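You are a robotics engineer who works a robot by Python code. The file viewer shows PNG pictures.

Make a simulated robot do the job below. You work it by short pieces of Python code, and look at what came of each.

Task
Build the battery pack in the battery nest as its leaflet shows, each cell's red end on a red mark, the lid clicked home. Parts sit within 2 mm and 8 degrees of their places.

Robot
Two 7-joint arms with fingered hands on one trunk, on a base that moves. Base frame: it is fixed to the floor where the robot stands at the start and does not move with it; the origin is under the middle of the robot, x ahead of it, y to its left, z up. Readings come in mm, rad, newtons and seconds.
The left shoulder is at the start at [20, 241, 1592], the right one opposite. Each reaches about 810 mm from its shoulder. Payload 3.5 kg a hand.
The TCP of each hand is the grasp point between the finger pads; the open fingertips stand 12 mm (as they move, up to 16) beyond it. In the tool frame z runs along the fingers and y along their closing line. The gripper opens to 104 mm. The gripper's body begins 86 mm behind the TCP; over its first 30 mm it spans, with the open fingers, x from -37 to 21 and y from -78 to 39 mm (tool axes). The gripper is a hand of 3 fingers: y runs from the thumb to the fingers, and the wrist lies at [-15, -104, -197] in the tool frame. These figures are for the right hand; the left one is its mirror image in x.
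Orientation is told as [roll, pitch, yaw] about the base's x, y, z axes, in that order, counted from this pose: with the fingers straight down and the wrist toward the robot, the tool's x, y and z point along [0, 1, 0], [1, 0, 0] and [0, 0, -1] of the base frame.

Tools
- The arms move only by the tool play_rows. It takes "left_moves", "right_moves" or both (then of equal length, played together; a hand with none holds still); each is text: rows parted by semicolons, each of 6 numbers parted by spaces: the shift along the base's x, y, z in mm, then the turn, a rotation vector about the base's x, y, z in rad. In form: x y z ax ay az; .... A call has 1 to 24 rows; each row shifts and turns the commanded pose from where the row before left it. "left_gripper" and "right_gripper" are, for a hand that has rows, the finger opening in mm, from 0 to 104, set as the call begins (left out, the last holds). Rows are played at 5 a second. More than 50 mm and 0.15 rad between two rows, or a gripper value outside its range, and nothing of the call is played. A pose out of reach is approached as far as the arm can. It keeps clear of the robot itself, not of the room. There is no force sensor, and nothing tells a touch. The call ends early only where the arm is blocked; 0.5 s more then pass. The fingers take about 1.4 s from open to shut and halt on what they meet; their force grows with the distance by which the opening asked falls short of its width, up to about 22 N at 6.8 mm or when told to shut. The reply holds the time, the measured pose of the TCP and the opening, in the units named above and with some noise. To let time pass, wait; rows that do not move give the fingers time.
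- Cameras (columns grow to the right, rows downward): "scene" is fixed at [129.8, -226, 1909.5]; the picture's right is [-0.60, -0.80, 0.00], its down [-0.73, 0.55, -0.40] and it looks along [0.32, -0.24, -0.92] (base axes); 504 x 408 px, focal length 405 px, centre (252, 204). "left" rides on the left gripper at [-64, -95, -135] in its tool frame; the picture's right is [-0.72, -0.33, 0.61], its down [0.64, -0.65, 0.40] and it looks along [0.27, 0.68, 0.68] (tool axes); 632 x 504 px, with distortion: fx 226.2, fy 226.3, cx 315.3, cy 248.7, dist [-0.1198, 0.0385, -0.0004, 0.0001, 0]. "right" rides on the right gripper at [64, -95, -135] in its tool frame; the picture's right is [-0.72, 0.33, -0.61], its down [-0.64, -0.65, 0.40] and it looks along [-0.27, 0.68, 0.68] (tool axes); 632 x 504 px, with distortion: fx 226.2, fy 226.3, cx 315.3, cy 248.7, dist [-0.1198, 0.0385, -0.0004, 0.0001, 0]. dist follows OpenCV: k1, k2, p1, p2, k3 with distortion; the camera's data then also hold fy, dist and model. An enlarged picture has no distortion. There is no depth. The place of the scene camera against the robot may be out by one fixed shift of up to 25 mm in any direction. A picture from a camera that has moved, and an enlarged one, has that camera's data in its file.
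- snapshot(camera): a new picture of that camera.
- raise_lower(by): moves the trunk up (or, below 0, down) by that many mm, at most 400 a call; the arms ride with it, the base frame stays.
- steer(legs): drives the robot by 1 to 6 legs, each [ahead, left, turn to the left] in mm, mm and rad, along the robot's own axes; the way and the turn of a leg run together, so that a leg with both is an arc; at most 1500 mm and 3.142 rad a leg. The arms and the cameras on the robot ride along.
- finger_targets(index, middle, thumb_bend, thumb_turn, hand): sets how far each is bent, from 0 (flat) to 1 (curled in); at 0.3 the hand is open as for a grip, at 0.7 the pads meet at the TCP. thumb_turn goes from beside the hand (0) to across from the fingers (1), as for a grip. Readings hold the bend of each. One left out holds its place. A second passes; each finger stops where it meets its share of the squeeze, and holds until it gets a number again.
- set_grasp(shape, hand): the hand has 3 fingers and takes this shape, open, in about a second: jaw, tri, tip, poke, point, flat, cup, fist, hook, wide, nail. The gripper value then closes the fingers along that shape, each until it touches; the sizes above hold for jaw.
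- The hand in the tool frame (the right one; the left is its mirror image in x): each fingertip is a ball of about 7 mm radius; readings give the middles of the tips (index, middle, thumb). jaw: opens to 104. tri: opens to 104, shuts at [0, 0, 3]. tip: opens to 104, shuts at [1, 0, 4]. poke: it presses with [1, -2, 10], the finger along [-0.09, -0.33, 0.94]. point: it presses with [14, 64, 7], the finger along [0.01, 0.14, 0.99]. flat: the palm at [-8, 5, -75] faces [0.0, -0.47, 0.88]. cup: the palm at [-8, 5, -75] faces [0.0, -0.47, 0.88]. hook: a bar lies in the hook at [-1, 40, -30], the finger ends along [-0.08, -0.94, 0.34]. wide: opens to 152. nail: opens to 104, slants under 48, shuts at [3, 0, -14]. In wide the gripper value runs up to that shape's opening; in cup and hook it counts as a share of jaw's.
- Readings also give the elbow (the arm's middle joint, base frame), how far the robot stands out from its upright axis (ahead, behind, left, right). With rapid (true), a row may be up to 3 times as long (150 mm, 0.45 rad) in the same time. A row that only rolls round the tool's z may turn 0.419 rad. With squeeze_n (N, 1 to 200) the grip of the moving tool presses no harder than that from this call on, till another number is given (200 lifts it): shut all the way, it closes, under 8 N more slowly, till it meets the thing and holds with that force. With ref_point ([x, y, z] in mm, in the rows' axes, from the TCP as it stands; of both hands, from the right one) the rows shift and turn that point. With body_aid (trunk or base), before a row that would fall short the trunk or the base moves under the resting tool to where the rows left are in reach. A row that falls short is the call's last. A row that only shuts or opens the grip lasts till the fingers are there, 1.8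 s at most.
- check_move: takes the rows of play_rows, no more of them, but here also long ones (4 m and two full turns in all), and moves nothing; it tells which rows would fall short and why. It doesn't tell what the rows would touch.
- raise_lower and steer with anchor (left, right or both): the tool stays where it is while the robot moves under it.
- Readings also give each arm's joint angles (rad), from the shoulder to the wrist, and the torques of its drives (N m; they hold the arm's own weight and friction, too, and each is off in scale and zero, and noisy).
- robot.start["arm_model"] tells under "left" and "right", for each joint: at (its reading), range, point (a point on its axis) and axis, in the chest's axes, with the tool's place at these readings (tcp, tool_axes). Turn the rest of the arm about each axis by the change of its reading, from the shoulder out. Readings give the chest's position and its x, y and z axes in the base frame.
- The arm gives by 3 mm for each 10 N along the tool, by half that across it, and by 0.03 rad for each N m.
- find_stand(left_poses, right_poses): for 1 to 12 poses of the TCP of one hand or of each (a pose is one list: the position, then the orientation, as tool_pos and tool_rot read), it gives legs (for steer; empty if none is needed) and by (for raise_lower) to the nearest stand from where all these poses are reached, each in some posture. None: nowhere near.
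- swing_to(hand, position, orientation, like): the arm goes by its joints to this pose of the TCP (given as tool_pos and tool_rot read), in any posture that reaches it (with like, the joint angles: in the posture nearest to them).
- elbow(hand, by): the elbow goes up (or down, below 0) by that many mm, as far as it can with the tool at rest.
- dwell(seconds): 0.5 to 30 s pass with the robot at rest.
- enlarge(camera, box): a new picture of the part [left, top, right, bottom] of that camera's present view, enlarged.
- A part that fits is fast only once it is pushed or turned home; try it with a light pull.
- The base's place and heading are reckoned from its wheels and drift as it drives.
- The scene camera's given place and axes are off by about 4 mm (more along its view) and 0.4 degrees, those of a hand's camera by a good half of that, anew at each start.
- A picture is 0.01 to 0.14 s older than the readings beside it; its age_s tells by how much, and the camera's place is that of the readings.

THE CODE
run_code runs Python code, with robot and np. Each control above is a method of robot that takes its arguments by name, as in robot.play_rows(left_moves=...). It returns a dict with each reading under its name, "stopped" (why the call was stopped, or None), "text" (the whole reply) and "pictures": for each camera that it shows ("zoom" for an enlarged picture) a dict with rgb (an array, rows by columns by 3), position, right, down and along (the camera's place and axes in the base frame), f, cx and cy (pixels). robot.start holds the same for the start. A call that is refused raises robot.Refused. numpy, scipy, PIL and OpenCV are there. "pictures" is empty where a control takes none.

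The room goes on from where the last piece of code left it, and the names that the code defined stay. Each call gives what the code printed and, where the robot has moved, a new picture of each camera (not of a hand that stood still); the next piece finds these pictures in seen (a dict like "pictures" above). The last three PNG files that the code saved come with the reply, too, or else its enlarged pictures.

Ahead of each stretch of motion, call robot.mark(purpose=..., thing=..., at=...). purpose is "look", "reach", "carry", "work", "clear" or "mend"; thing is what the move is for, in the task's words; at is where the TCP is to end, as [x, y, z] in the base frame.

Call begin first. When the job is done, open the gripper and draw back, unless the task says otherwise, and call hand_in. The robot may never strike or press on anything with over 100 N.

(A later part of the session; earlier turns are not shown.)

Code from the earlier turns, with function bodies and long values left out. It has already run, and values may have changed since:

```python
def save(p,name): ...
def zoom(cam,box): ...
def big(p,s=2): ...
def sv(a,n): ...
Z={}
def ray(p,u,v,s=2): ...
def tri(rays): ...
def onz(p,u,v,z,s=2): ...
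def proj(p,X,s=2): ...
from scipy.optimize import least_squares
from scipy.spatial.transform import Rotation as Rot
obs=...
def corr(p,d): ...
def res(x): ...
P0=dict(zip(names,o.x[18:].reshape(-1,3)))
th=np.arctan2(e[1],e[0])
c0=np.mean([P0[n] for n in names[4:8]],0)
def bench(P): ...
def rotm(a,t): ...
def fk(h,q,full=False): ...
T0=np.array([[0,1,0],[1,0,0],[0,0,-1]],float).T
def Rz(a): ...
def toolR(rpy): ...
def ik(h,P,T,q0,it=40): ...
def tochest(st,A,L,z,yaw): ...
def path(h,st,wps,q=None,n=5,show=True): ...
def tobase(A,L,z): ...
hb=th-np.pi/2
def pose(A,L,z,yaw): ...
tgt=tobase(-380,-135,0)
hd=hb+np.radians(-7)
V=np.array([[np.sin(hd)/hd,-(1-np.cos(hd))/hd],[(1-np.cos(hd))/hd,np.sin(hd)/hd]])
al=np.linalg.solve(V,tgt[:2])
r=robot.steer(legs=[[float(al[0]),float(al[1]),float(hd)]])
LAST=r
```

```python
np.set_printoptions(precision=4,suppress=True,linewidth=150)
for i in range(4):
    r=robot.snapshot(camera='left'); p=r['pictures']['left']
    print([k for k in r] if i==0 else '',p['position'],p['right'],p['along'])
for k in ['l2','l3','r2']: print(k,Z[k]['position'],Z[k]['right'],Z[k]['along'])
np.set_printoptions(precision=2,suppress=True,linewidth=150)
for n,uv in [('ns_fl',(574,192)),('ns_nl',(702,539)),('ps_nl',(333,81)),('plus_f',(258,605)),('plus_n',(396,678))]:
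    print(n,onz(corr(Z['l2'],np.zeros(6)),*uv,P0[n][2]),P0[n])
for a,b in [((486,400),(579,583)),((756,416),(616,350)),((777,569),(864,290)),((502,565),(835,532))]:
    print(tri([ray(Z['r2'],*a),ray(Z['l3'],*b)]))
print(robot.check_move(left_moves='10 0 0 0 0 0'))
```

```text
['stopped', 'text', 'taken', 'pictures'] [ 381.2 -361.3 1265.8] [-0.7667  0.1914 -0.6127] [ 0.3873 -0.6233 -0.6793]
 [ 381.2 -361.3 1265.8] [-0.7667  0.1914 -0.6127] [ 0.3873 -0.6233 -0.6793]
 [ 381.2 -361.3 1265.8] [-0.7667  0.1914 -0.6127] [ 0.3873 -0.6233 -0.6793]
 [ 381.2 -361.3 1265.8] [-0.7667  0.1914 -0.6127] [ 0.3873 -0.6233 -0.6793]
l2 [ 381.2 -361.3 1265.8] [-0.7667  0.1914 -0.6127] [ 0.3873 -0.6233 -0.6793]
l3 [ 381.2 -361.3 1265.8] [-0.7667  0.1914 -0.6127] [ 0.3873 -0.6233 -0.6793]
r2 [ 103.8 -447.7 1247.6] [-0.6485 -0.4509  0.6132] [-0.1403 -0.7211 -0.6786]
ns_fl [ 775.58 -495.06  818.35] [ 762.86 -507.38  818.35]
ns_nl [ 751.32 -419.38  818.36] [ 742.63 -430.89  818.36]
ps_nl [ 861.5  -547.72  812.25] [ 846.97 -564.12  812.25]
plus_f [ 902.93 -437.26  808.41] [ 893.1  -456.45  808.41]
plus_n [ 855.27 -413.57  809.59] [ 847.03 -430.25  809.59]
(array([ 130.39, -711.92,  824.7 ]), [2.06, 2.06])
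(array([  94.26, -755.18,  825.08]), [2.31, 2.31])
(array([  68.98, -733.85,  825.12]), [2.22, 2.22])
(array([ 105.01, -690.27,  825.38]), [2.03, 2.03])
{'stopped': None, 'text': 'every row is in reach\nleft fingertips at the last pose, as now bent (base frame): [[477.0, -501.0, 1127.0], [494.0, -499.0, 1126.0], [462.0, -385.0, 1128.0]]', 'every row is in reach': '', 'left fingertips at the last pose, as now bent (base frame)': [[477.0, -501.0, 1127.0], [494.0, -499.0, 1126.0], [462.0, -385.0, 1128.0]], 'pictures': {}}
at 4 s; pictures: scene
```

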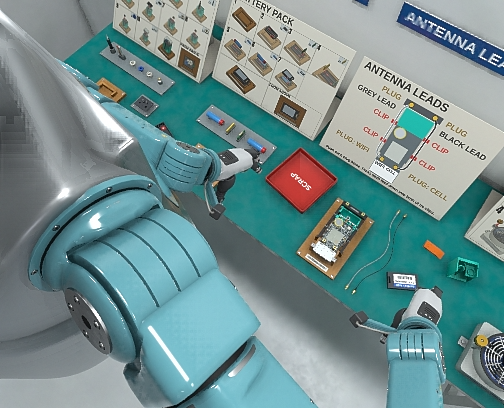

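```python
VW={}  # view -> (cam, pose id, pre-drive)
for k in ['s0','s1','s2','s3']: VW[k]=('scene','S',True)
for k in ['l0','l1']: VW[k]=('left','L0',True)
VW['r0']=('right','R0',True)
for k in ['l2','l3']: VW[k]=('left','L1',False)
VW['r2']=('right','R1',False)
def add(n,*o): obs.setdefault(n,[]).extend(o)
add('ns_fl',('l2',574,192));add('ns_nl',('l2',702,539));add('ps_nl',('l2',333,81));add('plus_f',('l2',258,605));add('plus_n',('l2',396,678))
add('nc_fl',('l2',547,183));add('nc_nl',('l2',694,593));add('t_fr',('l2',411,504));add('t_nr',('l2',421,737));add('t_fl',('l2',188,569));add('tb_nr',('l2',456,730))
add('t_nl',('l2',188,787),('s1',225,266))
add('lab1',('r2',486,400),('l3',579,583),('s3',334,255));add('lab2',('r2',756,416),('l3',616,350),('s3',721,289))
add('lab3',('r2',777,569),('l3',864,290),('s3',737,513));add('lab4',('r2',502,565),('l3',835,532),('s3',346,477))
add('lid1',('r2',402,372),('l3',532,658),('s3',229,213));add('lid2',('r2',785,395),('l3',584,331),('s3',767,259))
add('lid3',('r2',812,595),('l3',910,250),('s3',789,553));add('lid4',('r2',421,589),('l3',868,597),('s3',242,503))
add('lidb1',('r2',382,393),('l3',531,698),('s3',206,232));add('lidb4',('r2',400,610),('l3',862,641),('s3',219,519))
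LEVEL=[['ns_fl','ns_fr','ns_nr','ns_nl'],['nc_fl','nc_fr','nc_nr','nc_nl'],['ps_fl','ps_nl','ps_nr'],['lab1','lab2','lab3','lab4'],['lid1','lid2','lid3','lid4'],['t_fr','t_nr','t_fl','t_nl'],['nb_nr','tb_nr','lidb1','lidb4'],['plus_f','plus_n']]
CAL={'left':np.zeros(6),'right':np.zeros(6),'scene':np.zeros(6),'drift':np.zeros(3),'pose':{}}
PT=dict(P0)
def camfix(p,cam,pid=None,pre=False,cal=None):
    cal=cal or CAL
    B=np.array([p['right'],p['down'],p['along']],float).T; u_,_,v_=np.linalg.svd(B); B=u_@v_
    o=np.array(p['position'],float); m=cal[cam]
    o=o+B@m[:3]; B=B@Rot.from_rotvec(m[3:]).as_matrix()
    if pid in cal['pose']:
        d=cal['pose'][pid]; o=o+d[:3]; B=Rot.from_rotvec(d[3:]).as_matrix()@B
    if pre:
        d=cal['drift']; R_=Rz(d[2]); c=np.array([465,-159,0]); o=R_@(o-c)+c+[d[0],d[1],0]; B=R_@B
    q=dict(p); q['position']=o; q['right'],q['down'],q['along']=B.T
    return q
def CV(k,cal=None): return camfix(Z[k],*VW[k],cal=cal)
def bundle(show=True):
    global CAL,PT
    ns=[n for n in obs if len({VW[k][1] for k,_,_ in obs[n]})>1 or any(n in g for g in LEVEL)]
    for n in ns:
        if n not in PT: PT[n]=tri([ray(CV(k),u,v) for k,u,v in obs[n]])[0]
    pids=sorted({v[1] for v in VW.values() if v[0]!='scene'})
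    byv={}
    for i,n in enumerate(ns):
        for k,u,v in obs[n]: byv.setdefault(k,[]).append((i,u,v))
    byv={k:np.array(v,float) for k,v in byv.items()}
    lv=[[ns.index(n) for n in g if n in ns] for g in LEVEL]
    def unpack(x):
        cal={'left':x[:6],'right':x[6:12],'scene':x[12:18],'drift':x[18:21],'pose':{p:x[21+6*i:27+6*i] for i,p in enumerate(pids)}}
        return cal,x[21+6*len(pids):].reshape(-1,3)
    def f(x):
        cal,X=unpack(x); r=[]
        for k,a in byv.items(): r.append(((proj(CV(k,cal),X[a[:,0].astype(int)])-a[:,1:])/1.5).ravel())
        for c in('left','right'): r+=[cal[c][:3]/2.0,cal[c][3:]/0.004]
        r+=[cal['scene'][:3]/14,cal['scene'][3:]/0.006,cal['drift']/[30,30,0.05]]
        for p in pids: r+=[cal['pose'][p][:3]/0.5,cal['pose'][p][3:]/0.0012]
        for g in lv: r.append((X[g,2]-X[g,2].mean())/0.08)
        return np.concatenate(r)
    x0=np.r_[CAL['left'],CAL['right'],CAL['scene'],CAL['drift'],np.concatenate([CAL['pose'].get(p,np.zeros(6)) for p in pids]),np.array([PT[n] for n in ns]).ravel()]
    o=least_squares(f,x0,x_scale='jac',loss='soft_l1',f_scale=2,max_nfev=25)
    CAL,X=unpack(o.x); PT.update(zip(ns,X))
    global c0,th,hb
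    e=PT['ns_fl']-PT['ns_fr']+PT['ns_nl']-PT['ns_nr']; th=np.arctan2(e[1],e[0]); hb=th-np.pi/2
    c0=np.mean([PT[n] for n in LEVEL[0]],0)
    if show:
        print('cost',round(o.cost,1),'n',len(o.fun)-len(x0),'th',np.degrees(th),'c0',c0)
        for c in('left','right','scene'): print(c,CAL[c][:3],CAL[c][3:]*1000)
        print('drift',CAL['drift'][:2],CAL['drift'][2]*1000)
        for k,a in byv.items():
            e=proj(CV(k),X[a[:,0].astype(int)])-a[:,1:]
            bad=[(ns[int(i)],x.round(1).tolist()) for i,x in zip(a[:,0],e) if np.linalg.norm(x)>4]
            if bad: print(k,bad)
import time; t=time.time(); bundle(); print(time.time()-t)
for n in PT: print(n,bench(PT[n]))
print('robot',bench([465.6,-159.5,0]),np.degrees(-1.39-hb))
```

```text
cost 617.0 n 142 th 15.341284874391501 c0 [ 697.33 -483.86  818.56]
left [ 0.5  -0.2   1.45] [0.54 0.19 2.52]
right [ 0.66  0.61 -2.08] [ 0.12  0.78 -4.96]
scene [ 3.38 -0.41 16.59] [ -0.06   2.51 -11.74]
drift [ 1.07 -0.78] 5.044774235222052
s0 [('ns_fr', [1.6, 7.7]), ('ns_nr', [-2.2, 6.0]), ('nc_fr', [0.6, 5.7]), ('nc_nr', [-4.2, 9.6]), ('nb_nr', [-3.0, 9.3])]
l0 [('nb_nr', [3.4, -4.9]), ('plus_n', [0.2, 4.6])]
s2 [('ps_fl', [7.2, -0.8]), ('ps_nr', [4.6, 7.9]), ('y_top_n', [7.5, 2.6]), ('y_top_f', [7.4, 2.9]), ('g_top_n', [6.4, 4.2]), ('g_top_f', [6.2, 5.1]), ('c1_tip', [5.9, 2.4]), ('c2_tip', [2.7, 18.6])]
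l2 [('ns_nl', [0.0, 5.3]), ('ps_nl', [-0.3, -4.4]), ('tb_nr', [-3.8, 1.6])]
r2 [('lab2', [3.6, 2.1]), ('lid2', [3.3, 3.3])]
l3 [('lidb1', [2.7, 3.8])]
s3 [('lab1', [-1.5, -21.4]), ('lab2', [-2.0, -26.4]), ('lab3', [-1.7, -31.2]), ('lab4', [0.9, -23.8]), ('lid1', [-2.1, -18.7]), ('lid2', [-1.8, -25.6]), ('lid3', [-1.4, -30.4]), ('lid4', [0.4, -24.4]), ('lidb1', [-1.2, -19.9]), ('lidb4', [1.6, -22.4])]
8.025115728378296
ns_fl [ 39.46  60.38 818.56]
ns_fr [ 39.53 -60.12 818.56]
ns_nr [-39.53 -60.11 818.55]
ns_nl [-39.46  59.85 818.56]
nc_fl [ 46.56  67.73 817.98]
nc_fr [ 47.13 -66.43 817.98]
nc_nr [-45.93 -66.89 817.97]
nc_nl [-46.1   66.57 817.98]
nb_nr [-47.32 -68.61 809.46]
ps_fl [181.58 126.45 812.34]
ps_nl [115.56 126.96 812.35]
ps_nr [ 116.21 -126.29  812.33]
plus_f [ 22.06 197.37 809.35]
plus_n [-14.06 160.39 809.35]
t_fr [ 10.48 134.87 818.25]
t_nr [-30.89 149.16 818.25]
t_fl [ 36.85 208.32 818.25]
tb_nr [-31.51 147.82 809.48]
y_top_n [131.58  21.43 828.29]
y_top_f [167.82  20.39 829.66]
g_top_n [130.86 -22.63 828.73]
g_top_f [167.6  -23.28 829.58]
c1_tip [148.77  52.14 821.43]
c2_tip [ 143.94 -118.25  823.87]
t_nl [ -4.86 222.26 818.23]
lab1 [  64.6  -615.01  821.64]
lab2 [  96.79 -662.72  821.64]
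lab3 [  69.15 -680.82  821.63]
lab4 [  37.09 -633.52  821.65]
lid1 [  60.18 -599.55  821.16]
lid2 [ 105.24 -666.06  821.17]
lid3 [  68.82 -689.95  821.18]
lid4 [  24.38 -623.36  821.18]
lidb1 [  60.57 -599.67  809.49]
lidb4 [  24.5  -623.77  809.5 ]
robot [-374.11 -137.66    0.  ] -4.982418397575927
at 4 s; pictures: none, as the robot has not moved
```

```python
import inspect
def gn(f,x,steps,it=8):
    for i in range(it):
        r=f(x); J=np.empty((len(r),len(x)))
        for j in range(len(x)):
            d=x.copy(); d[j]+=steps[j]; J[:,j]=(f(d)-r)/steps[j]
        H=J.T@J; dx=-np.linalg.solve(H+1e-9*np.diag(np.diag(H))+1e-9*np.eye(len(x)),J.T@r); x=x+dx
        if np.abs(dx/steps).max()<30: break
    return x,f(x),H
def bundle(show=True):
    global CAL,PT,c0,th,hb
    ns=[n for n in obs if len({VW[k][1] for k,_,_ in obs[n]})>1 or any(n in g for g in LEVEL)]
    for n in ns:
        if n not in PT:
            if len({VW[k][1] for k,_,_ in obs[n]})>1: PT[n]=tri([ray(CV(k),u,v) for k,u,v in obs[n]])[0]
            else:
                g=[g for g in LEVEL if n in g][0]; k,u,v=obs[n][0]; PT[n]=onz(CV(k),u,v,[PT[m][2] for m in g if m in PT][0])
    pids=sorted({v[1] for v in VW.values() if v[0]!='scene'})
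    byv={}
    for i,n in enumerate(ns):
        for k,u,v in obs[n]: byv.setdefault(k,[]).append((i,u,v))
    byv={k:np.array(v,float) for k,v in byv.items()}
    lv=[[ns.index(n) for n in g if n in ns] for g in LEVEL]
    def unpack(x):
        cal={'left':x[:6],'right':x[6:12],'scene':x[12:18],'drift':x[18:21],'pose':{p:x[21+6*i:27+6*i] for i,p in enumerate(pids)}}
        return cal,x[21+6*len(pids):].reshape(-1,3)
    cache={}
    def f(x):
        cal,X=unpack(x); r=[]
        for k,a in byv.items():
            key=(k,cal[VW[k][0]].tobytes(),cal['pose'].get(VW[k][1],np.zeros(1)).tobytes(),cal['drift'].tobytes())
            if key not in cache: cache[key]=CV(k,cal)
            r.append(((proj(cache[key],X[a[:,0].astype(int)])-a[:,1:])/1.5).ravel())
        for c in('left','right'): r+=[cal[c][:3]/2.0,cal[c][3:]/0.004]
        r+=[cal['scene'][:3]/14,cal['scene'][3:]/0.006,cal['drift']/[30,30,0.05]]
        for p in pids: r+=[cal['pose'][p][:3]/0.5,cal['pose'][p][3:]/0.0012]
        for g in lv:
            if g: r.append((X[g,2]-X[g,2].mean())/0.08)
        return np.concatenate(r)
    x0=np.r_[CAL['left'],CAL['right'],CAL['scene'],CAL['drift'],np.concatenate([CAL['pose'].get(p,np.zeros(6)) for p in pids]),np.array([PT[n] for n in ns]).ravel()]
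    s6=[1e-3]*3+[1e-6]*3
    x,r,H=gn(f,x0,np.array(s6*3+[1e-3,1e-3,1e-6]+s6*len(pids)+[1e-3]*3*len(ns)))
    sd=np.sqrt(np.diag(np.linalg.inv(H)))
    CAL,X=unpack(x); PT.update(zip(ns,X))
    e=PT['ns_fl']-PT['ns_fr']+PT['ns_nl']-PT['ns_nr']; th=np.arctan2(e[1],e[0]); hb=th-np.pi/2
    c0=np.mean([PT[n] for n in LEVEL[0]],0)
    if show:
        print('chi2',round(r@r,1),'n',len(r)-len(x0),'th',np.degrees(th),'c0',c0,'sd',sd[21+6*len(pids):][:3])
        for i,c in enumerate(('left','right','scene')): print(c,CAL[c][:3],CAL[c][3:]*1000,'sd',sd[6*i:6*i+3],sd[6*i+3:6*i+6]*1000)
        print('drift',CAL['drift'][:2],CAL['drift'][2]*1000)
        print({p:np.r_[d[:3],d[3:]*1000].round(1).tolist() for p,d in CAL['pose'].items()})
        for k,a in byv.items():
            e=proj(CV(k),X[a[:,0].astype(int)])-a[:,1:]
            bad=[(ns[int(i)],x.round(1).tolist()) for i,x in zip(a[:,0],e) if np.linalg.norm(x)>4]
            if bad: print(k,bad)
t=time.time(); bundle(); print(time.time()-t)
for n in PT: print(n,bench(PT[n]))
print('robot',bench([465.6,-159.5,0]),np.degrees(-1.39-hb))
```

```text
chi2 63.9 n 142 th 17.562885006163796 c0 [ 705.11 -474.51  819.59] sd [5.54 2.38 4.67]
left [0.74 1.1  1.66] [-0.51 -0.65  2.3 ] sd [1.73 1.75 1.56] [1.94 2.08 1.98]
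right [ 1.65 -0.53 -1.45] [ 1.74  0.44 -1.46] sd [1.75 1.68 1.61] [2.41 2.51 2.49]
scene [7.93 2.74 8.94] [-0.96 -0.97  2.17] sd [3.37 4.26 6.32] [3.52 2.84 2.65]
drift [-2.7  -1.19] 47.21334508210369
{'L0': [0.1, -0.1, -0.1, 0.3, -0.2, 0.2], 'L1': [0.1, 0.1, -0.0, 0.3, 0.1, -0.2], 'R0': [-0.1, 0.1, 0.0, 0.2, 0.3, 0.1], 'R1': [-0.1, -0.1, 0.1, -0.5, 0.2, 0.0]}
r0 [('t_fr', [0.9, 4.1])]
0.6252539157867432
ns_fl [ 39.43  60.11 819.58]
ns_fr [ 39.55 -60.11 819.59]
ns_nr [-39.55 -60.14 819.58]
ns_nl [-39.43  60.14 819.58]
nc_fl [ 46.52  67.41 819.05]
nc_fr [ 46.87 -66.74 819.05]
nc_nr [-45.71 -66.71 819.04]
nc_nl [-46.15  66.97 819.04]
nb_nr [-46.14 -67.31 808.27]
ps_fl [180.69 126.28 813.91]
ps_nl [115.22 126.04 813.9 ]
ps_nr [ 115.35 -126.49  813.91]
plus_f [ 23.24 198.06 810.26]
plus_n [-13.19 161.21 810.28]
t_fr [ 11.47 135.8  818.42]
t_nr [-29.82 150.54 818.42]
t_fl [ 38.53 209.48 818.41]
tb_nr [-29.88 150.02 808.28]
y_top_n [130.86  21.36 829.49]
y_top_f [167.14  20.37 830.75]
g_top_n [130.11 -22.8  830.02]
g_top_f [167.25 -23.16 830.49]
c1_tip [148.87  52.42 821.83]
c2_tip [ 147.75 -116.12  822.27]
t_nl [ -2.77 224.22 818.42]
lab1 [  56.09 -620.87  819.39]
lab2 [  87.1  -669.24  819.39]
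lab3 [  58.83 -687.26  819.37]
lab4 [  27.84 -639.07  819.39]
lid1 [  52.03 -605.06  818.95]
lid2 [  95.62 -672.69  818.97]
lid3 [  58.36 -696.38  818.95]
lid4 [  15.19 -628.7   818.95]
lidb1 [  51.95 -605.01  808.28]
lidb4 [  15.03 -628.73  808.27]
robot [-372.6  -133.29    0.  ] -7.204018529348222
at 4 s; pictures: none, as the robot has not moved
```

```python
from scipy.interpolate import PchipInterpolator
def BR(): return Rz(hb)
def mkR(yaw,tilt=(0,0)):  # bench yaw deg; tilt = rotvec about bench A, L (deg)
    return BR()@Rot.from_rotvec(np.radians([tilt[0],tilt[1],0])).as_matrix()@Rz(np.radians(yaw))@T0
def unR(Rm,near=0):
    M=BR().T@Rm@T0.T
    zt_=M[:,2]; ax=np.cross([0,0,1],zt_); s=np.linalg.norm(ax); rv=ax/s*np.arcsin(min(1,s)) if s>1e-12 else np.zeros(3)
    Y=Rot.from_rotvec(-rv).as_matrix()@M; y=np.degrees(np.arctan2(Y[1,0],Y[0,0])); y=(y-near+180)%360-180+near
    return y,np.degrees(rv[:2])
CMD={h:[np.array(LAST[h+'_tool_pos'],float),toolR(LAST[h+'_tool_rot'])] for h in('left','right')}
YAW={'left':0.,'right':0.}
def cur(h):
    y,t=unR(CMD[h][1],YAW[h]); return np.r_[bench(CMD[h][0]),y,t]
def meas(h,r=None):
    r=r or LAST; y,t=unR(toolR(r[h+'_tool_rot']),YAW[h]); return np.r_[bench(r[h+'_tool_pos']),y,t]
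def plan(h,wps,n=None,vmax=40,wmax=7.5,ease=True):
    W=[cur(h)]+[np.r_[w,np.zeros(6-len(w))] for w in wps]; W=np.array(W,float)
    d=np.maximum(np.maximum(np.linalg.norm(np.diff(W[:,:3],axis=0),axis=1)/vmax,np.linalg.norm(np.diff(W[:,3:],axis=0),axis=1)/wmax),1e-3)
    s=np.r_[0,np.cumsum(d)]; f=PchipInterpolator(s,W) if len(W)>2 else (lambda t: W[0]+np.outer(t/s[-1],W[1]-W[0]))
    m=n or max(1,int(np.ceil(s[-1]*(1.15 if ease else 1)-1e-6)))
    while True:
        t=np.linspace(0,1,m+1)
        if ease and m>3:
            v=np.minimum(1,np.minimum(np.arange(m)+1,m-np.arange(m))/2.5); t=np.r_[0,np.cumsum(v)]/v.sum()
        Q=f(t*s[-1]); P=[CMD[h][0]]+[tobase(*q[:3]) for q in Q[1:]]; Rs=[CMD[h][1]]+[mkR(q[3],q[4:]) for q in Q[1:]]
        rows=np.array([np.r_[P[i+1]-P[i],Rot.from_matrix(Rs[i+1]@Rs[i].T).as_rotvec()] for i in range(m)])
        if n or (np.linalg.norm(rows[:,:3],axis=1).max()<49.5 and np.linalg.norm(rows[:,3:],axis=1).max()<0.149): break
        m+=1
    return rows,Q
def txt(rows): return '; '.join('%.3f %.3f %.3f %.5f %.5f %.5f'%tuple(x) for x in rows)
def report(h):
    print(h,'cmd',cur(h),'meas-cmd',meas(h)-cur(h),'gap',LAST[h+'_finger_gap'],'q',LAST[h+'_joint angles'])
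def go(left=None,right=None,lg=None,rg=None,check=False,hold=0,sq=None,**kw):
    global LAST
    hs={h:w for h,w in(('left',left),('right',right)) if w is not None}
    pl={h:plan(h,w,**kw) for h,w in hs.items()}
    n=max(len(p[0]) for p in pl.values())
    if len(hs)>1: kw2=dict(kw);kw2['n']=n; pl={h:plan(h,w,**kw2) for h,w in hs.items()}
    R_={h:np.r_[p[0],np.zeros((hold,6))] for h,p in pl.items()}; n+=hold
    if check:
        print(n,'rows',robot.check_move(**{h+'_moves':txt(x[:24]) for h,x in R_.items()})['text']); return
    for i in range(0,n,24):
        a={h+'_moves':txt(x[i:i+24]) for h,x in R_.items()}
        if i==0:
            if lg is not None: a['left_gripper']=lg
            if rg is not None: a['right_gripper']=rg
            if sq is not None: a['squeeze_n']=sq
        LAST=robot.play_rows(**a)
        for h,x in R_.items():
            for row in x[i:i+24]: CMD[h][0]=CMD[h][0]+row[:3]; CMD[h][1]=Rot.from_rotvec(row[3:]).as_matrix()@CMD[h][1]
            YAW[h]=pl[h][1][min(i+24,len(pl[h][1])-1)][3]
        extra=[l for l in LAST['text'].split('\n') if not l.startswith(('left_','right_','time','trunk','robot x','stands','chest'))]
        if LAST['stopped'] or extra: print('!!',LAST['stopped'],extra)
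        if LAST['stopped']: break
    for h in hs: report(h)
    print('t',LAST['time'],'chest',LAST['chest position'])
def mark(purpose,thing,at): robot.mark(purpose=purpose,thing=thing,at=[float(x) for x in tobase(*at[:3])])
print(cur('left'),cur('right'))
go(left=[(-25,140,1130,-15)],right=[(10,-630,1130,-30)],check=True)
```

```text
[-103.36 -220.5  1129.7    -7.15    0.06   -0.01] [-120.   -640.24 1113.2    -7.2     0.01    0.06]
11 rows every row is in reach
left fingertips at the last pose, as now bent (base frame): [[826.0, -467.0, 1127.0], [843.0, -468.0, 1126.0], [827.0, -350.0, 1128.0]]
right fingertips at the last pose, as now bent (base frame): [[100.0, -732.0, 1126.0], [83.0, -729.0, 1125.0], [119.0, -617.0, 1127.0]]
at 4 s; pictures: scene
```

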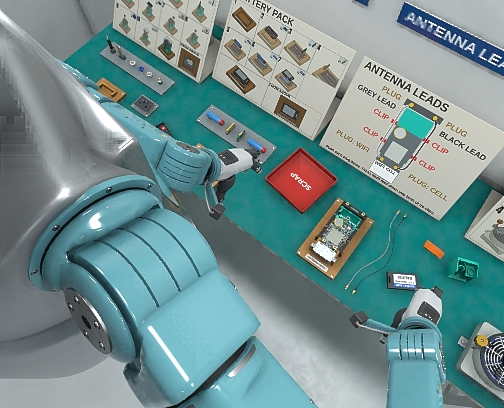

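```python
mark('reach','battery pack tray',(5,180,820))
go(left=[(-25,140,1130,-15)],right=[(10,-630,1130,-30)],lg=70)
Z['l4']=zoom('left',[330,150,560,333]); VW['l4']=('left','L2',False)
Z['r4']=zoom('right',[220,230,330,318]); VW['r4']=('right','R2',False)
LAST=robot.raise_lower(by=-200); print(LAST['text'])
for h in CMD: CMD[h][0]=CMD[h][0]+[0,0,-200]; report(h)
sv(big(Z['l4']),'a.png'); sv(big(Z['r4']),'b.png')
```

```text
!! None ["left joints allow a turn about the tool's z of: [0.524, -2.094]", "right joints allow a turn about the tool's z of: [2.094, -0.524]"]
left cmd [ -25.  140. 1130.  -15.    0.    0.] meas-cmd [-0.23 -1.96 -0.5   0.12 -0.14 -0.08] gap 72.7 q [0.318, 1.276, -1.223, 2.093, 0.023, -0.719, 1.351]
right cmd [  10. -630. 1130.  -30.    0.    0.] meas-cmd [ 0.07 -0.96 -0.2   0.11  0.11  0.07] gap 103.5 q [0.141, 0.894, -0.424, 1.566, 0.403, -0.901, 0.869]
t 6.5 chest [465.7, -159.5, 1591.6]
time: 9.4
left_tool_pos: [829.5, -409.6, 929.8]
left_tool_rot: [0.0, -0.002, -1.522]
left_finger_gap: 72.7
left_shape: jaw
left_bend: [0.43, 0.43, 0.42, 0.99]
left_fingertips: [[-7.0, 42.3, 3.9], [10.8, 42.5, 4.1], [0.1, -43.1, 2.7]]
left_joint angles: [-0.082, 1.204, -0.744, 2.115, 0.091, -0.735, 1.134]
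left_joint torques: [3.29, 8.61, 3.93, 3.64, -0.34, 0.23, 0.04]
left_elbow: [981.1, -104.2, 1263.6]
right_tool_pos: [107.3, -674.8, 928.2]
right_tool_rot: [0.001, 0.002, -1.786]
right_finger_gap: 103.5
right_shape: jaw
right_bend: [0.3, 0.3, 0.3, 0.97]
right_fingertips: [[6.1, 59.0, 3.4], [-10.9, 59.6, 4.7], [0.2, -58.8, 2.6]]
right_joint angles: [0.054, 0.749, -0.178, 1.602, 0.354, -0.965, 0.682]
right_joint torques: [7.03, 8.16, 4.57, 3.74, -0.21, 0.37, 0.01]
right_elbow: [41.4, -300.4, 1169.2]
trunk travel left (down, up): [-486.0, 268.0]
robot x, y, heading: [465.1, -159.2, -1.384]
stands out: [511.0, 240.0, 589.0, 511.0]
chest position: [468.1, -170.0, 1391.9]
chest axes: [[0.1796, -0.9834, -0.0266], [0.9837, 0.1797, 0.0], [0.0048, -0.0262, 0.9996]]
left cmd [-25. 140. 930. -15.   0.   0.] meas-cmd [ 0.65 -1.82 -0.2   0.23 -0.03 -0.11] gap 72.7 q [-0.082, 1.204, -0.744, 2.115, 0.091, -0.735, 1.134]
right cmd [  10. -630.  930.  -30.    0.    0.] meas-cmd [ 0.56 -0.38 -1.8   0.11  0.11  0.07] gap 103.5 q [0.054, 0.749, -0.178, 1.602, 0.354, -0.965, 0.682]
at 9 s; pictures: scene, right, left, a.png, b.png
```

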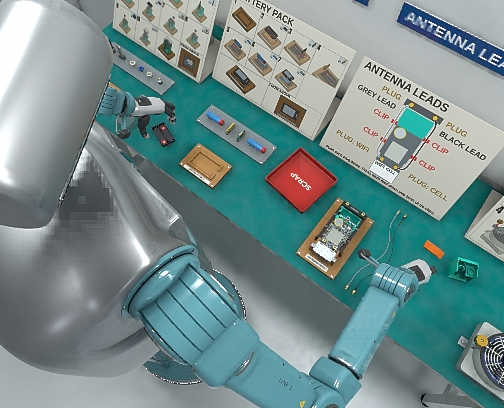

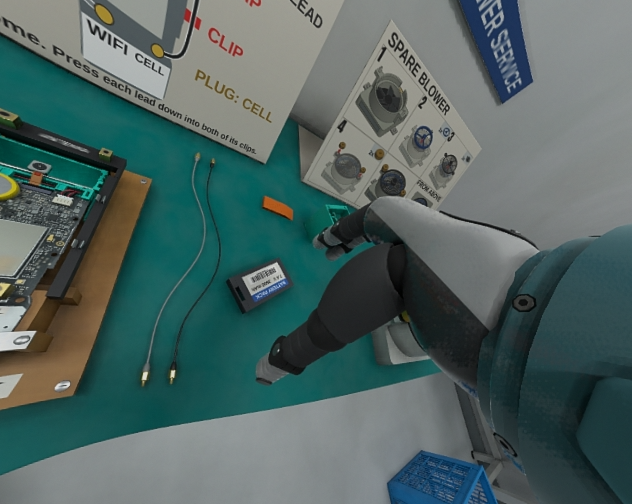

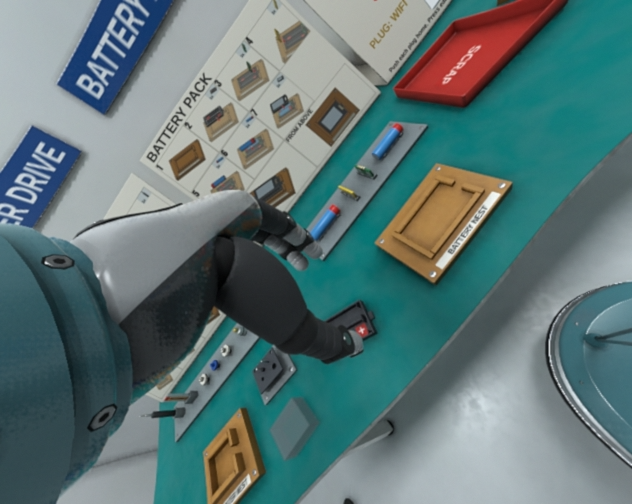

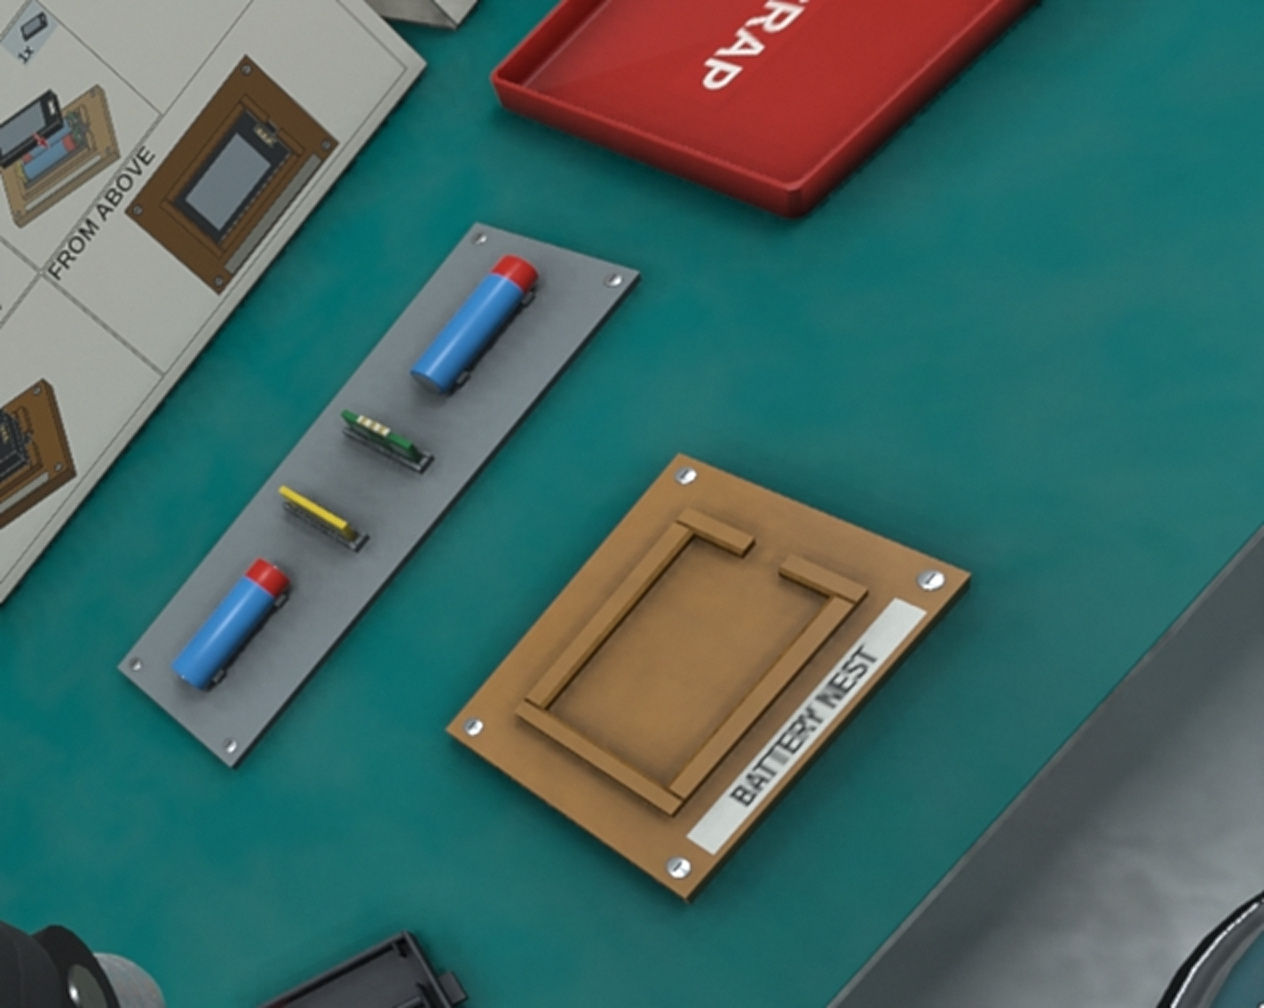

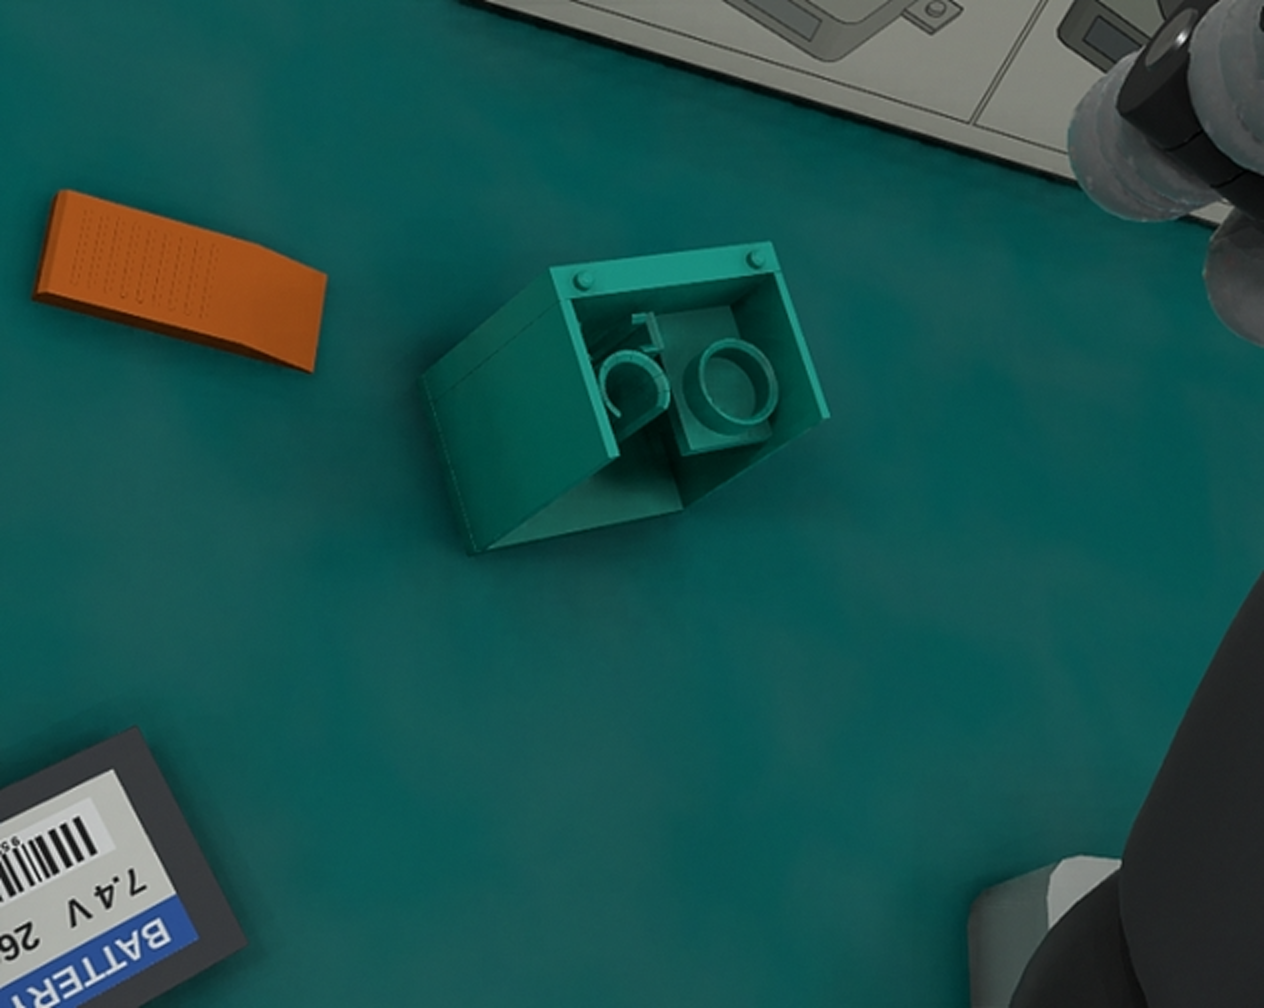

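```python
for n,u,v in [('ns_fl',473,726),('ns_fr',686,476),('ns_nr',931,580),('ns_nl',678,868),('nc_fl',445,730),('nc_fr',680,453),('nc_nr',971,574),('nc_nl',687,899),('ps_fl',135,664),('ps_nl',230,746),('ps_nr',614,280),('ps_fr',479,238)]: add(n,('l4',u,v))
add('ps_fr',('s2',918,554)); LEVEL[2].append('ps_fr')
add('lab2',('r4',113,770));add('lab3',('r4',199,939));add('lid2',('r4',136,727));add('lid3',('r4',247,944))
Z['l5']=zoom('left',[365,158,525,286]); VW['l5']=('left','L3',False)
Z['l6']=zoom('left',[285,115,455,255]); VW['l6']=('left','L3',False)
Z['r5']=zoom('right',[208,245,314,329]); VW['r5']=('right','R3',False)
sv(big(Z['l5']),'a.png'); sv(big(Z['l6']),'b.png'); sv(big(Z['r5']),'c.png')
```

```text
at 9 s; pictures: a.png, b.png, c.png
```

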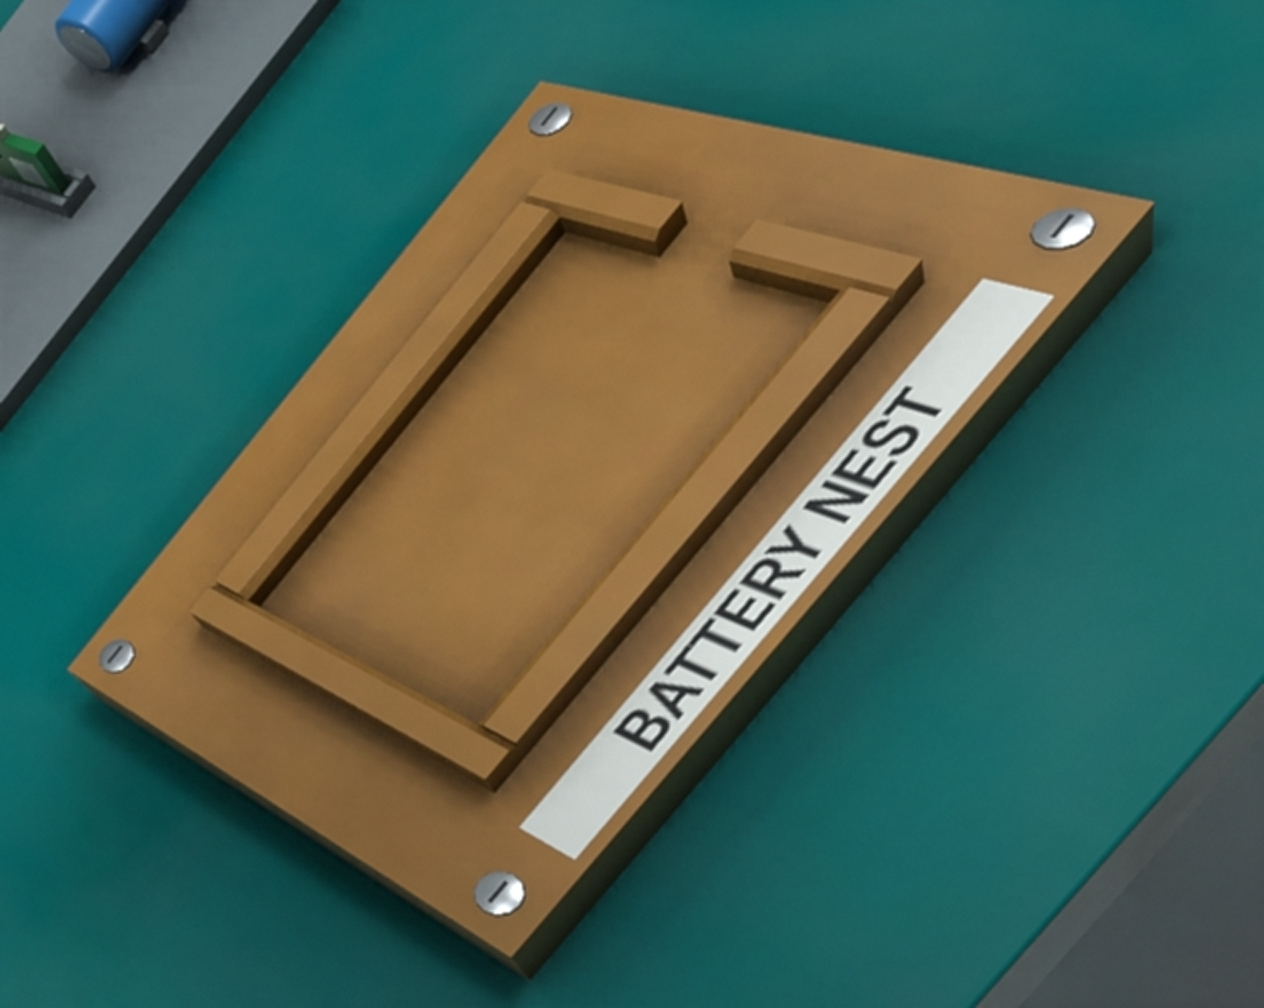

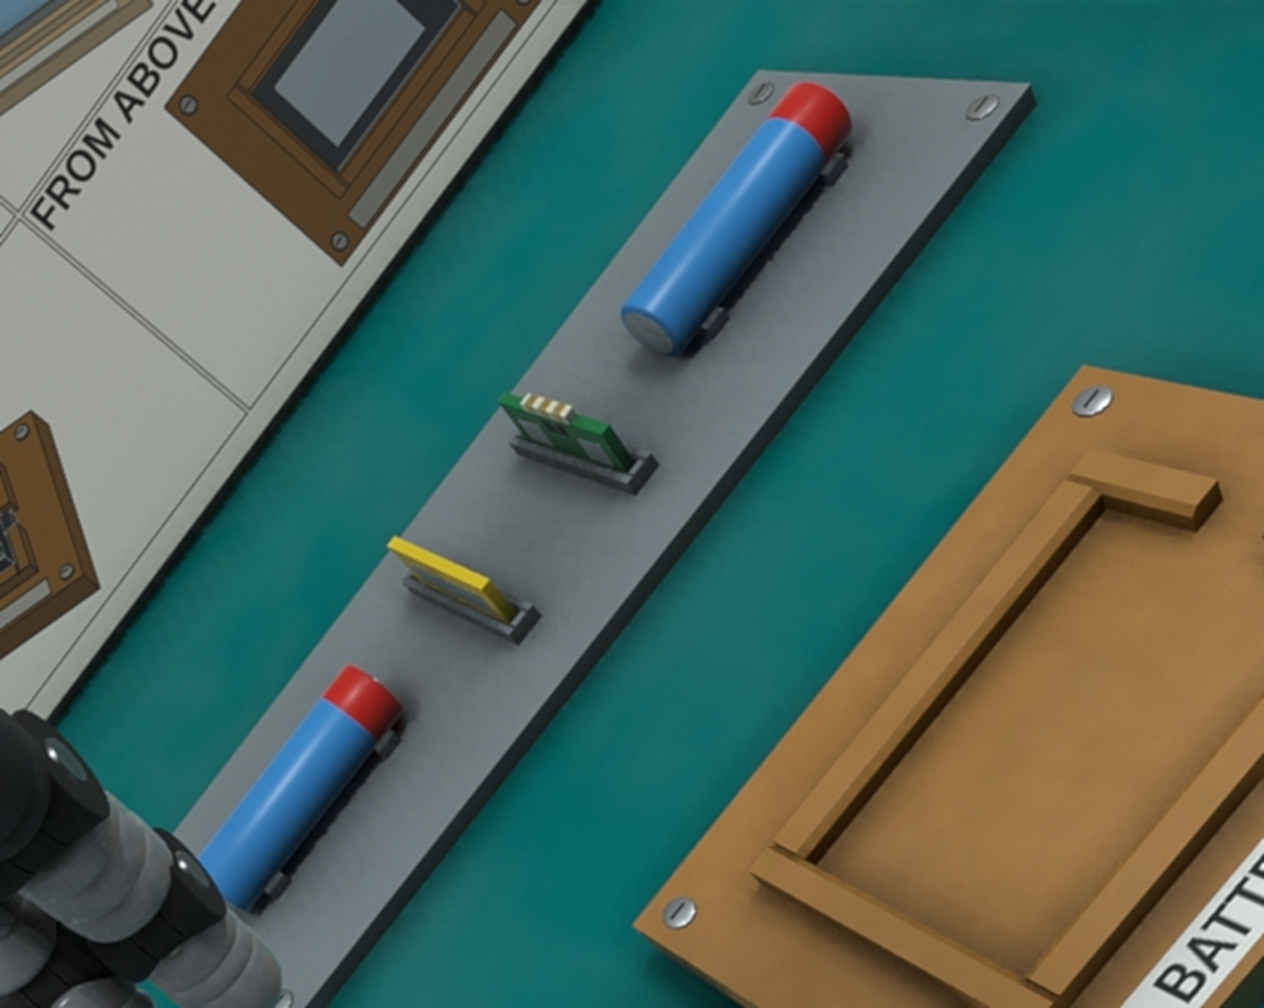

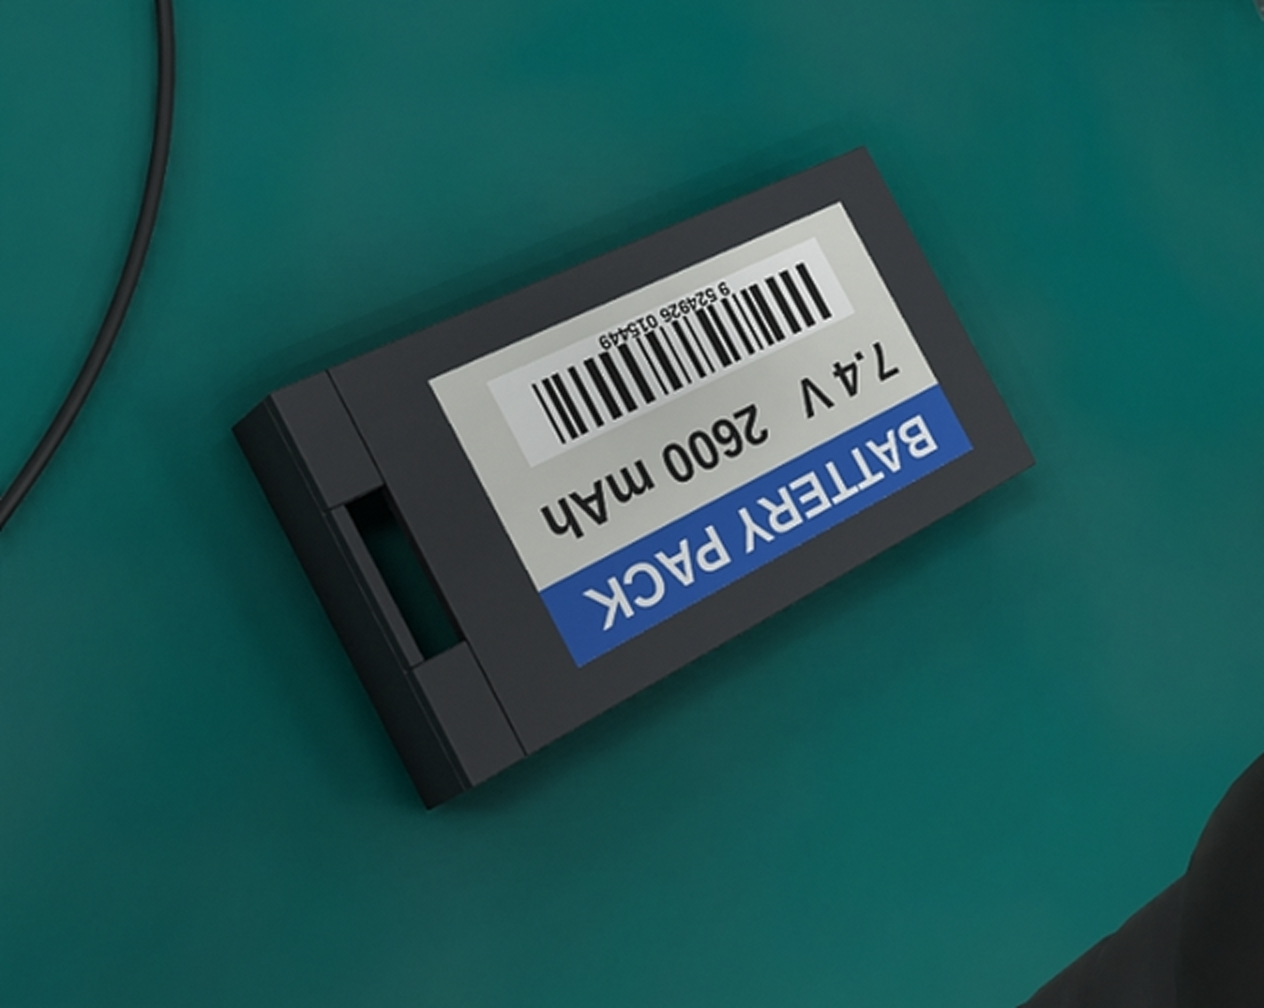

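```python
for n,u,v in [('ns_fl',117,656),('ns_fr',550,119),('ns_nr',1063,229),('ns_nl',499,893),('nc_fl',66,669),('nc_fr',541,81),('nc_nr',1154,202),('nc_nl',512,957),('nb_nr',1153,247)]: add(n,('l5',u,v))
for n,u,v in [('ps_fr',761,93),('ps_nr',982,107),('ns_fr',1092,402),('ns_fl',680,913),('nc_fl',633,926),('nc_fr',1083,365)]: add(n,('l6',u,v))
add('w_fl',('s0',391,202),('l5',191,612),('l4',515,713)); add('w_nl',('s0',211,390),('l5',487,781),('l4',671,812),('l0',380,713),('r0',548,309))
add('w_fr',('s0',722,437),('l5',552,169),('l4',689,507),('l0',921,488),('r0',668,701)); add('w_nr',('s0',546,624),('l5',922,260),('l4',868,589),('l0',752,706),('r0',466,585))
LEVEL.append(['w_fl','w_nl','w_fr','w_nr'])
for n,u,v in [('lab1',428,380),('lab2',840,201),('lab3',974,449),('lab4',579,668),('lid1',272,392),('lid2',863,145),('lid3',1036,463),('lid4',472,787),('lidb1',232,428),('lidb4',428,810)]: add(n,('r5',u,v))
add('y_top_n',('l6',491,579)); add('y_top_f',('l6',396,536)); add('g_top_n',('l6',608,425)); add('g_top_f',('l6',507,392))
bundle()
for n in PT: print(n,bench(PT[n]))
zn=PT['nc_fl'][2]
for uv in [(566,231),(661,255),(732,277),(828,301),(265,609)]: print(bench(onz(CV('l5'),*uv,zn)))
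print(bench(onz(CV('s0'),394,252,zn)))
```

```text
chi2 135.0 n 260 th 17.448511575687082 c0 [ 712.19 -478.13  813.01] sd [1.53 1.45 1.61]
left [-0.23  1.25  2.85] [-0.53 -0.93  3.68] sd [1.44 1.45 1.43] [1.31 1.24 1.34]
right [ 3.89  0.21 -0.07] [ 1.13  1.28 -1.05] sd [1.36 1.36 1.35] [1.71 1.79 1.83]
scene [10.91 -0.36  1.15] [-0.21 -3.05  3.5 ] sd [2.77 2.78 2.  ] [2.14 2.06 1.82]
drift [-4.01 -0.48] 46.230471844159176
{'L0': [0.0, -0.1, 0.1, -0.4, -1.0, 0.2], 'L1': [0.3, -0.2, -0.0, -0.4, -0.3, -1.1], 'L2': [0.5, 0.6, -0.0, 1.4, -1.2, 0.5], 'L3': [-0.6, -0.4, -0.2, 0.2, 0.8, 0.2], 'R0': [-0.0, 0.1, 0.0, 0.3, 0.5, -0.1], 'R1': [0.1, -0.1, -0.1, -0.0, -0.6, 0.1], 'R2': [-0.1, -0.1, 0.2, -0.3, 0.4, -0.0], 'R3': [-0.2, 0.2, 0.1, 0.1, 0.7, 0.1]}
r0 [('t_fr', [0.9, 4.1])]
ns_fl [ 39.99  61.02 813.01]
ns_fr [ 40.09 -61.02 813.02]
ns_nr [-40.09 -61.05 813.01]
ns_nl [-39.99  61.05 813.01]
nc_fl [ 47.06  68.19 812.8 ]
nc_fr [ 47.15 -68.04 812.8 ]
nc_nr [-46.79 -68.03 812.79]
nc_nl [-47.06  67.8  812.78]
nb_nr [-46.87 -68.4  801.65]
ps_fl [183.46 128.3  807.07]
ps_nl [117.09 128.2  807.06]
ps_nr [ 117.2  -128.25  807.06]
plus_f [ 23.49 201.07 803.72]
plus_n [-13.49 163.61 803.74]
t_fr [ 11.52 137.76 812.03]
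t_nr [-30.38 152.72 812.03]
t_fl [ 39.   212.64 812.02]
tb_nr [-30.41 152.27 801.67]
y_top_n [131.26  20.54 824.37]
y_top_f [169.16  20.38 824.64]
g_top_n [131.72 -23.34 823.98]
g_top_f [169.24 -23.79 824.38]
c1_tip [150.87  53.08 815.44]
c2_tip [ 149.63 -118.    815.88]
t_nl [ -2.91 227.64 812.03]
lab1 [  56.56 -629.75  812.92]
lab2 [  87.95 -678.72  812.92]
lab3 [  59.27 -697.04  812.9 ]
lab4 [  27.9  -648.21  812.92]
lid1 [  52.61 -613.89  812.48]
lid2 [  96.5  -682.16  812.5 ]
lid3 [  58.89 -706.21  812.48]
lid4 [  15.07 -637.74  812.48]
lidb1 [  52.35 -613.67  801.66]
lidb4 [  14.93 -637.68  801.65]
ps_fr [ 183.02 -128.01  807.06]
w_fl [ 30.15  48.09 817.98]
w_nl [-29.74  48.15 817.98]
w_fr [ 29.6  -48.7  818.03]
w_nr [-29.61 -48.58 817.97]
[ 23.1  -41.63 812.8 ]
[  6.25 -41.89 812.8 ]
[ -5.84 -41.42 812.8 ]
[-20.37 -41.71 812.8 ]
[ 22.01  40.3  812.8 ]
[ 22.95  41.38 812.8 ]
at 9 s; pictures: none, as the robot has not moved
```

```python
for h in CMD: CMD[h]=[np.array(LAST[h+'_tool_pos'],float),toolR(LAST[h+'_tool_rot'])]
mark('reach','battery pack tray',(4.3,182.7,814))
go(left=[(0,178,875,-19.5),(4.3,182.7,840,-19.9)],lg=66)
def boxfor(cam,pts,pad=8,minw=106):
    p=robot.snapshot(camera=cam)['pictures'][cam]; q=camfix(p,cam,pre=(cam=='scene'))
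    uv=proj(q,[tobase(*x) for x in pts],1); lo=uv.min(0)-pad; hi=uv.max(0)+pad
    H,W=p['rgb'].shape[:2]; w=max(hi[0]-lo[0],(hi[1]-lo[1])*W/H,minw if cam!='scene' else 60); hh=w*H/W; c=(lo+hi)/2
    x0=min(max(0,c[0]-w/2),W-w); y0=min(max(0,c[1]-hh/2),H-hh)
    return [int(x0),int(y0),int(x0+w),int(y0+hh)]
def look(name,cam,pid,pts,fn=None,**k):
    Z[name]=zoom(cam,boxfor(cam,pts,**k)); VW[name]=(cam,'S' if cam=='scene' else pid,False)
    if cam=='scene':
        for kk in('position','right','down','along'): Z[name][kk]=Z['s0'][kk]
        VW[name]=('scene','S',True)
    if fn: sv(big(Z[name]),fn)
look('l7','left','L4',[bench(PT[n]) for n in ['t_fr','t_nr','t_fl','t_nl']],'a.png')
look('l8','left','L4',[bench(PT[n]) for n in LEVEL[1]],'b.png')
look('s4','scene','S',[(4,183,805),(4,183,870)],'c.png',pad=20)
```

```text
!! None ["left joints allow a turn about the tool's z of: [0.175, -3.665]"]
left cmd [  4.3 182.7 840.  -19.9   0.    0. ] meas-cmd [-0.22 -0.21 -0.1  -0.2   0.04  0.11] gap 65.6 q [0.07, 1.065, -0.881, 1.609, 0.223, -0.332, 0.869]
t 10.7 chest [468.0, -170.2, 1392.1]
at 11 s; pictures: scene, left, a.png, b.png, c.png
```

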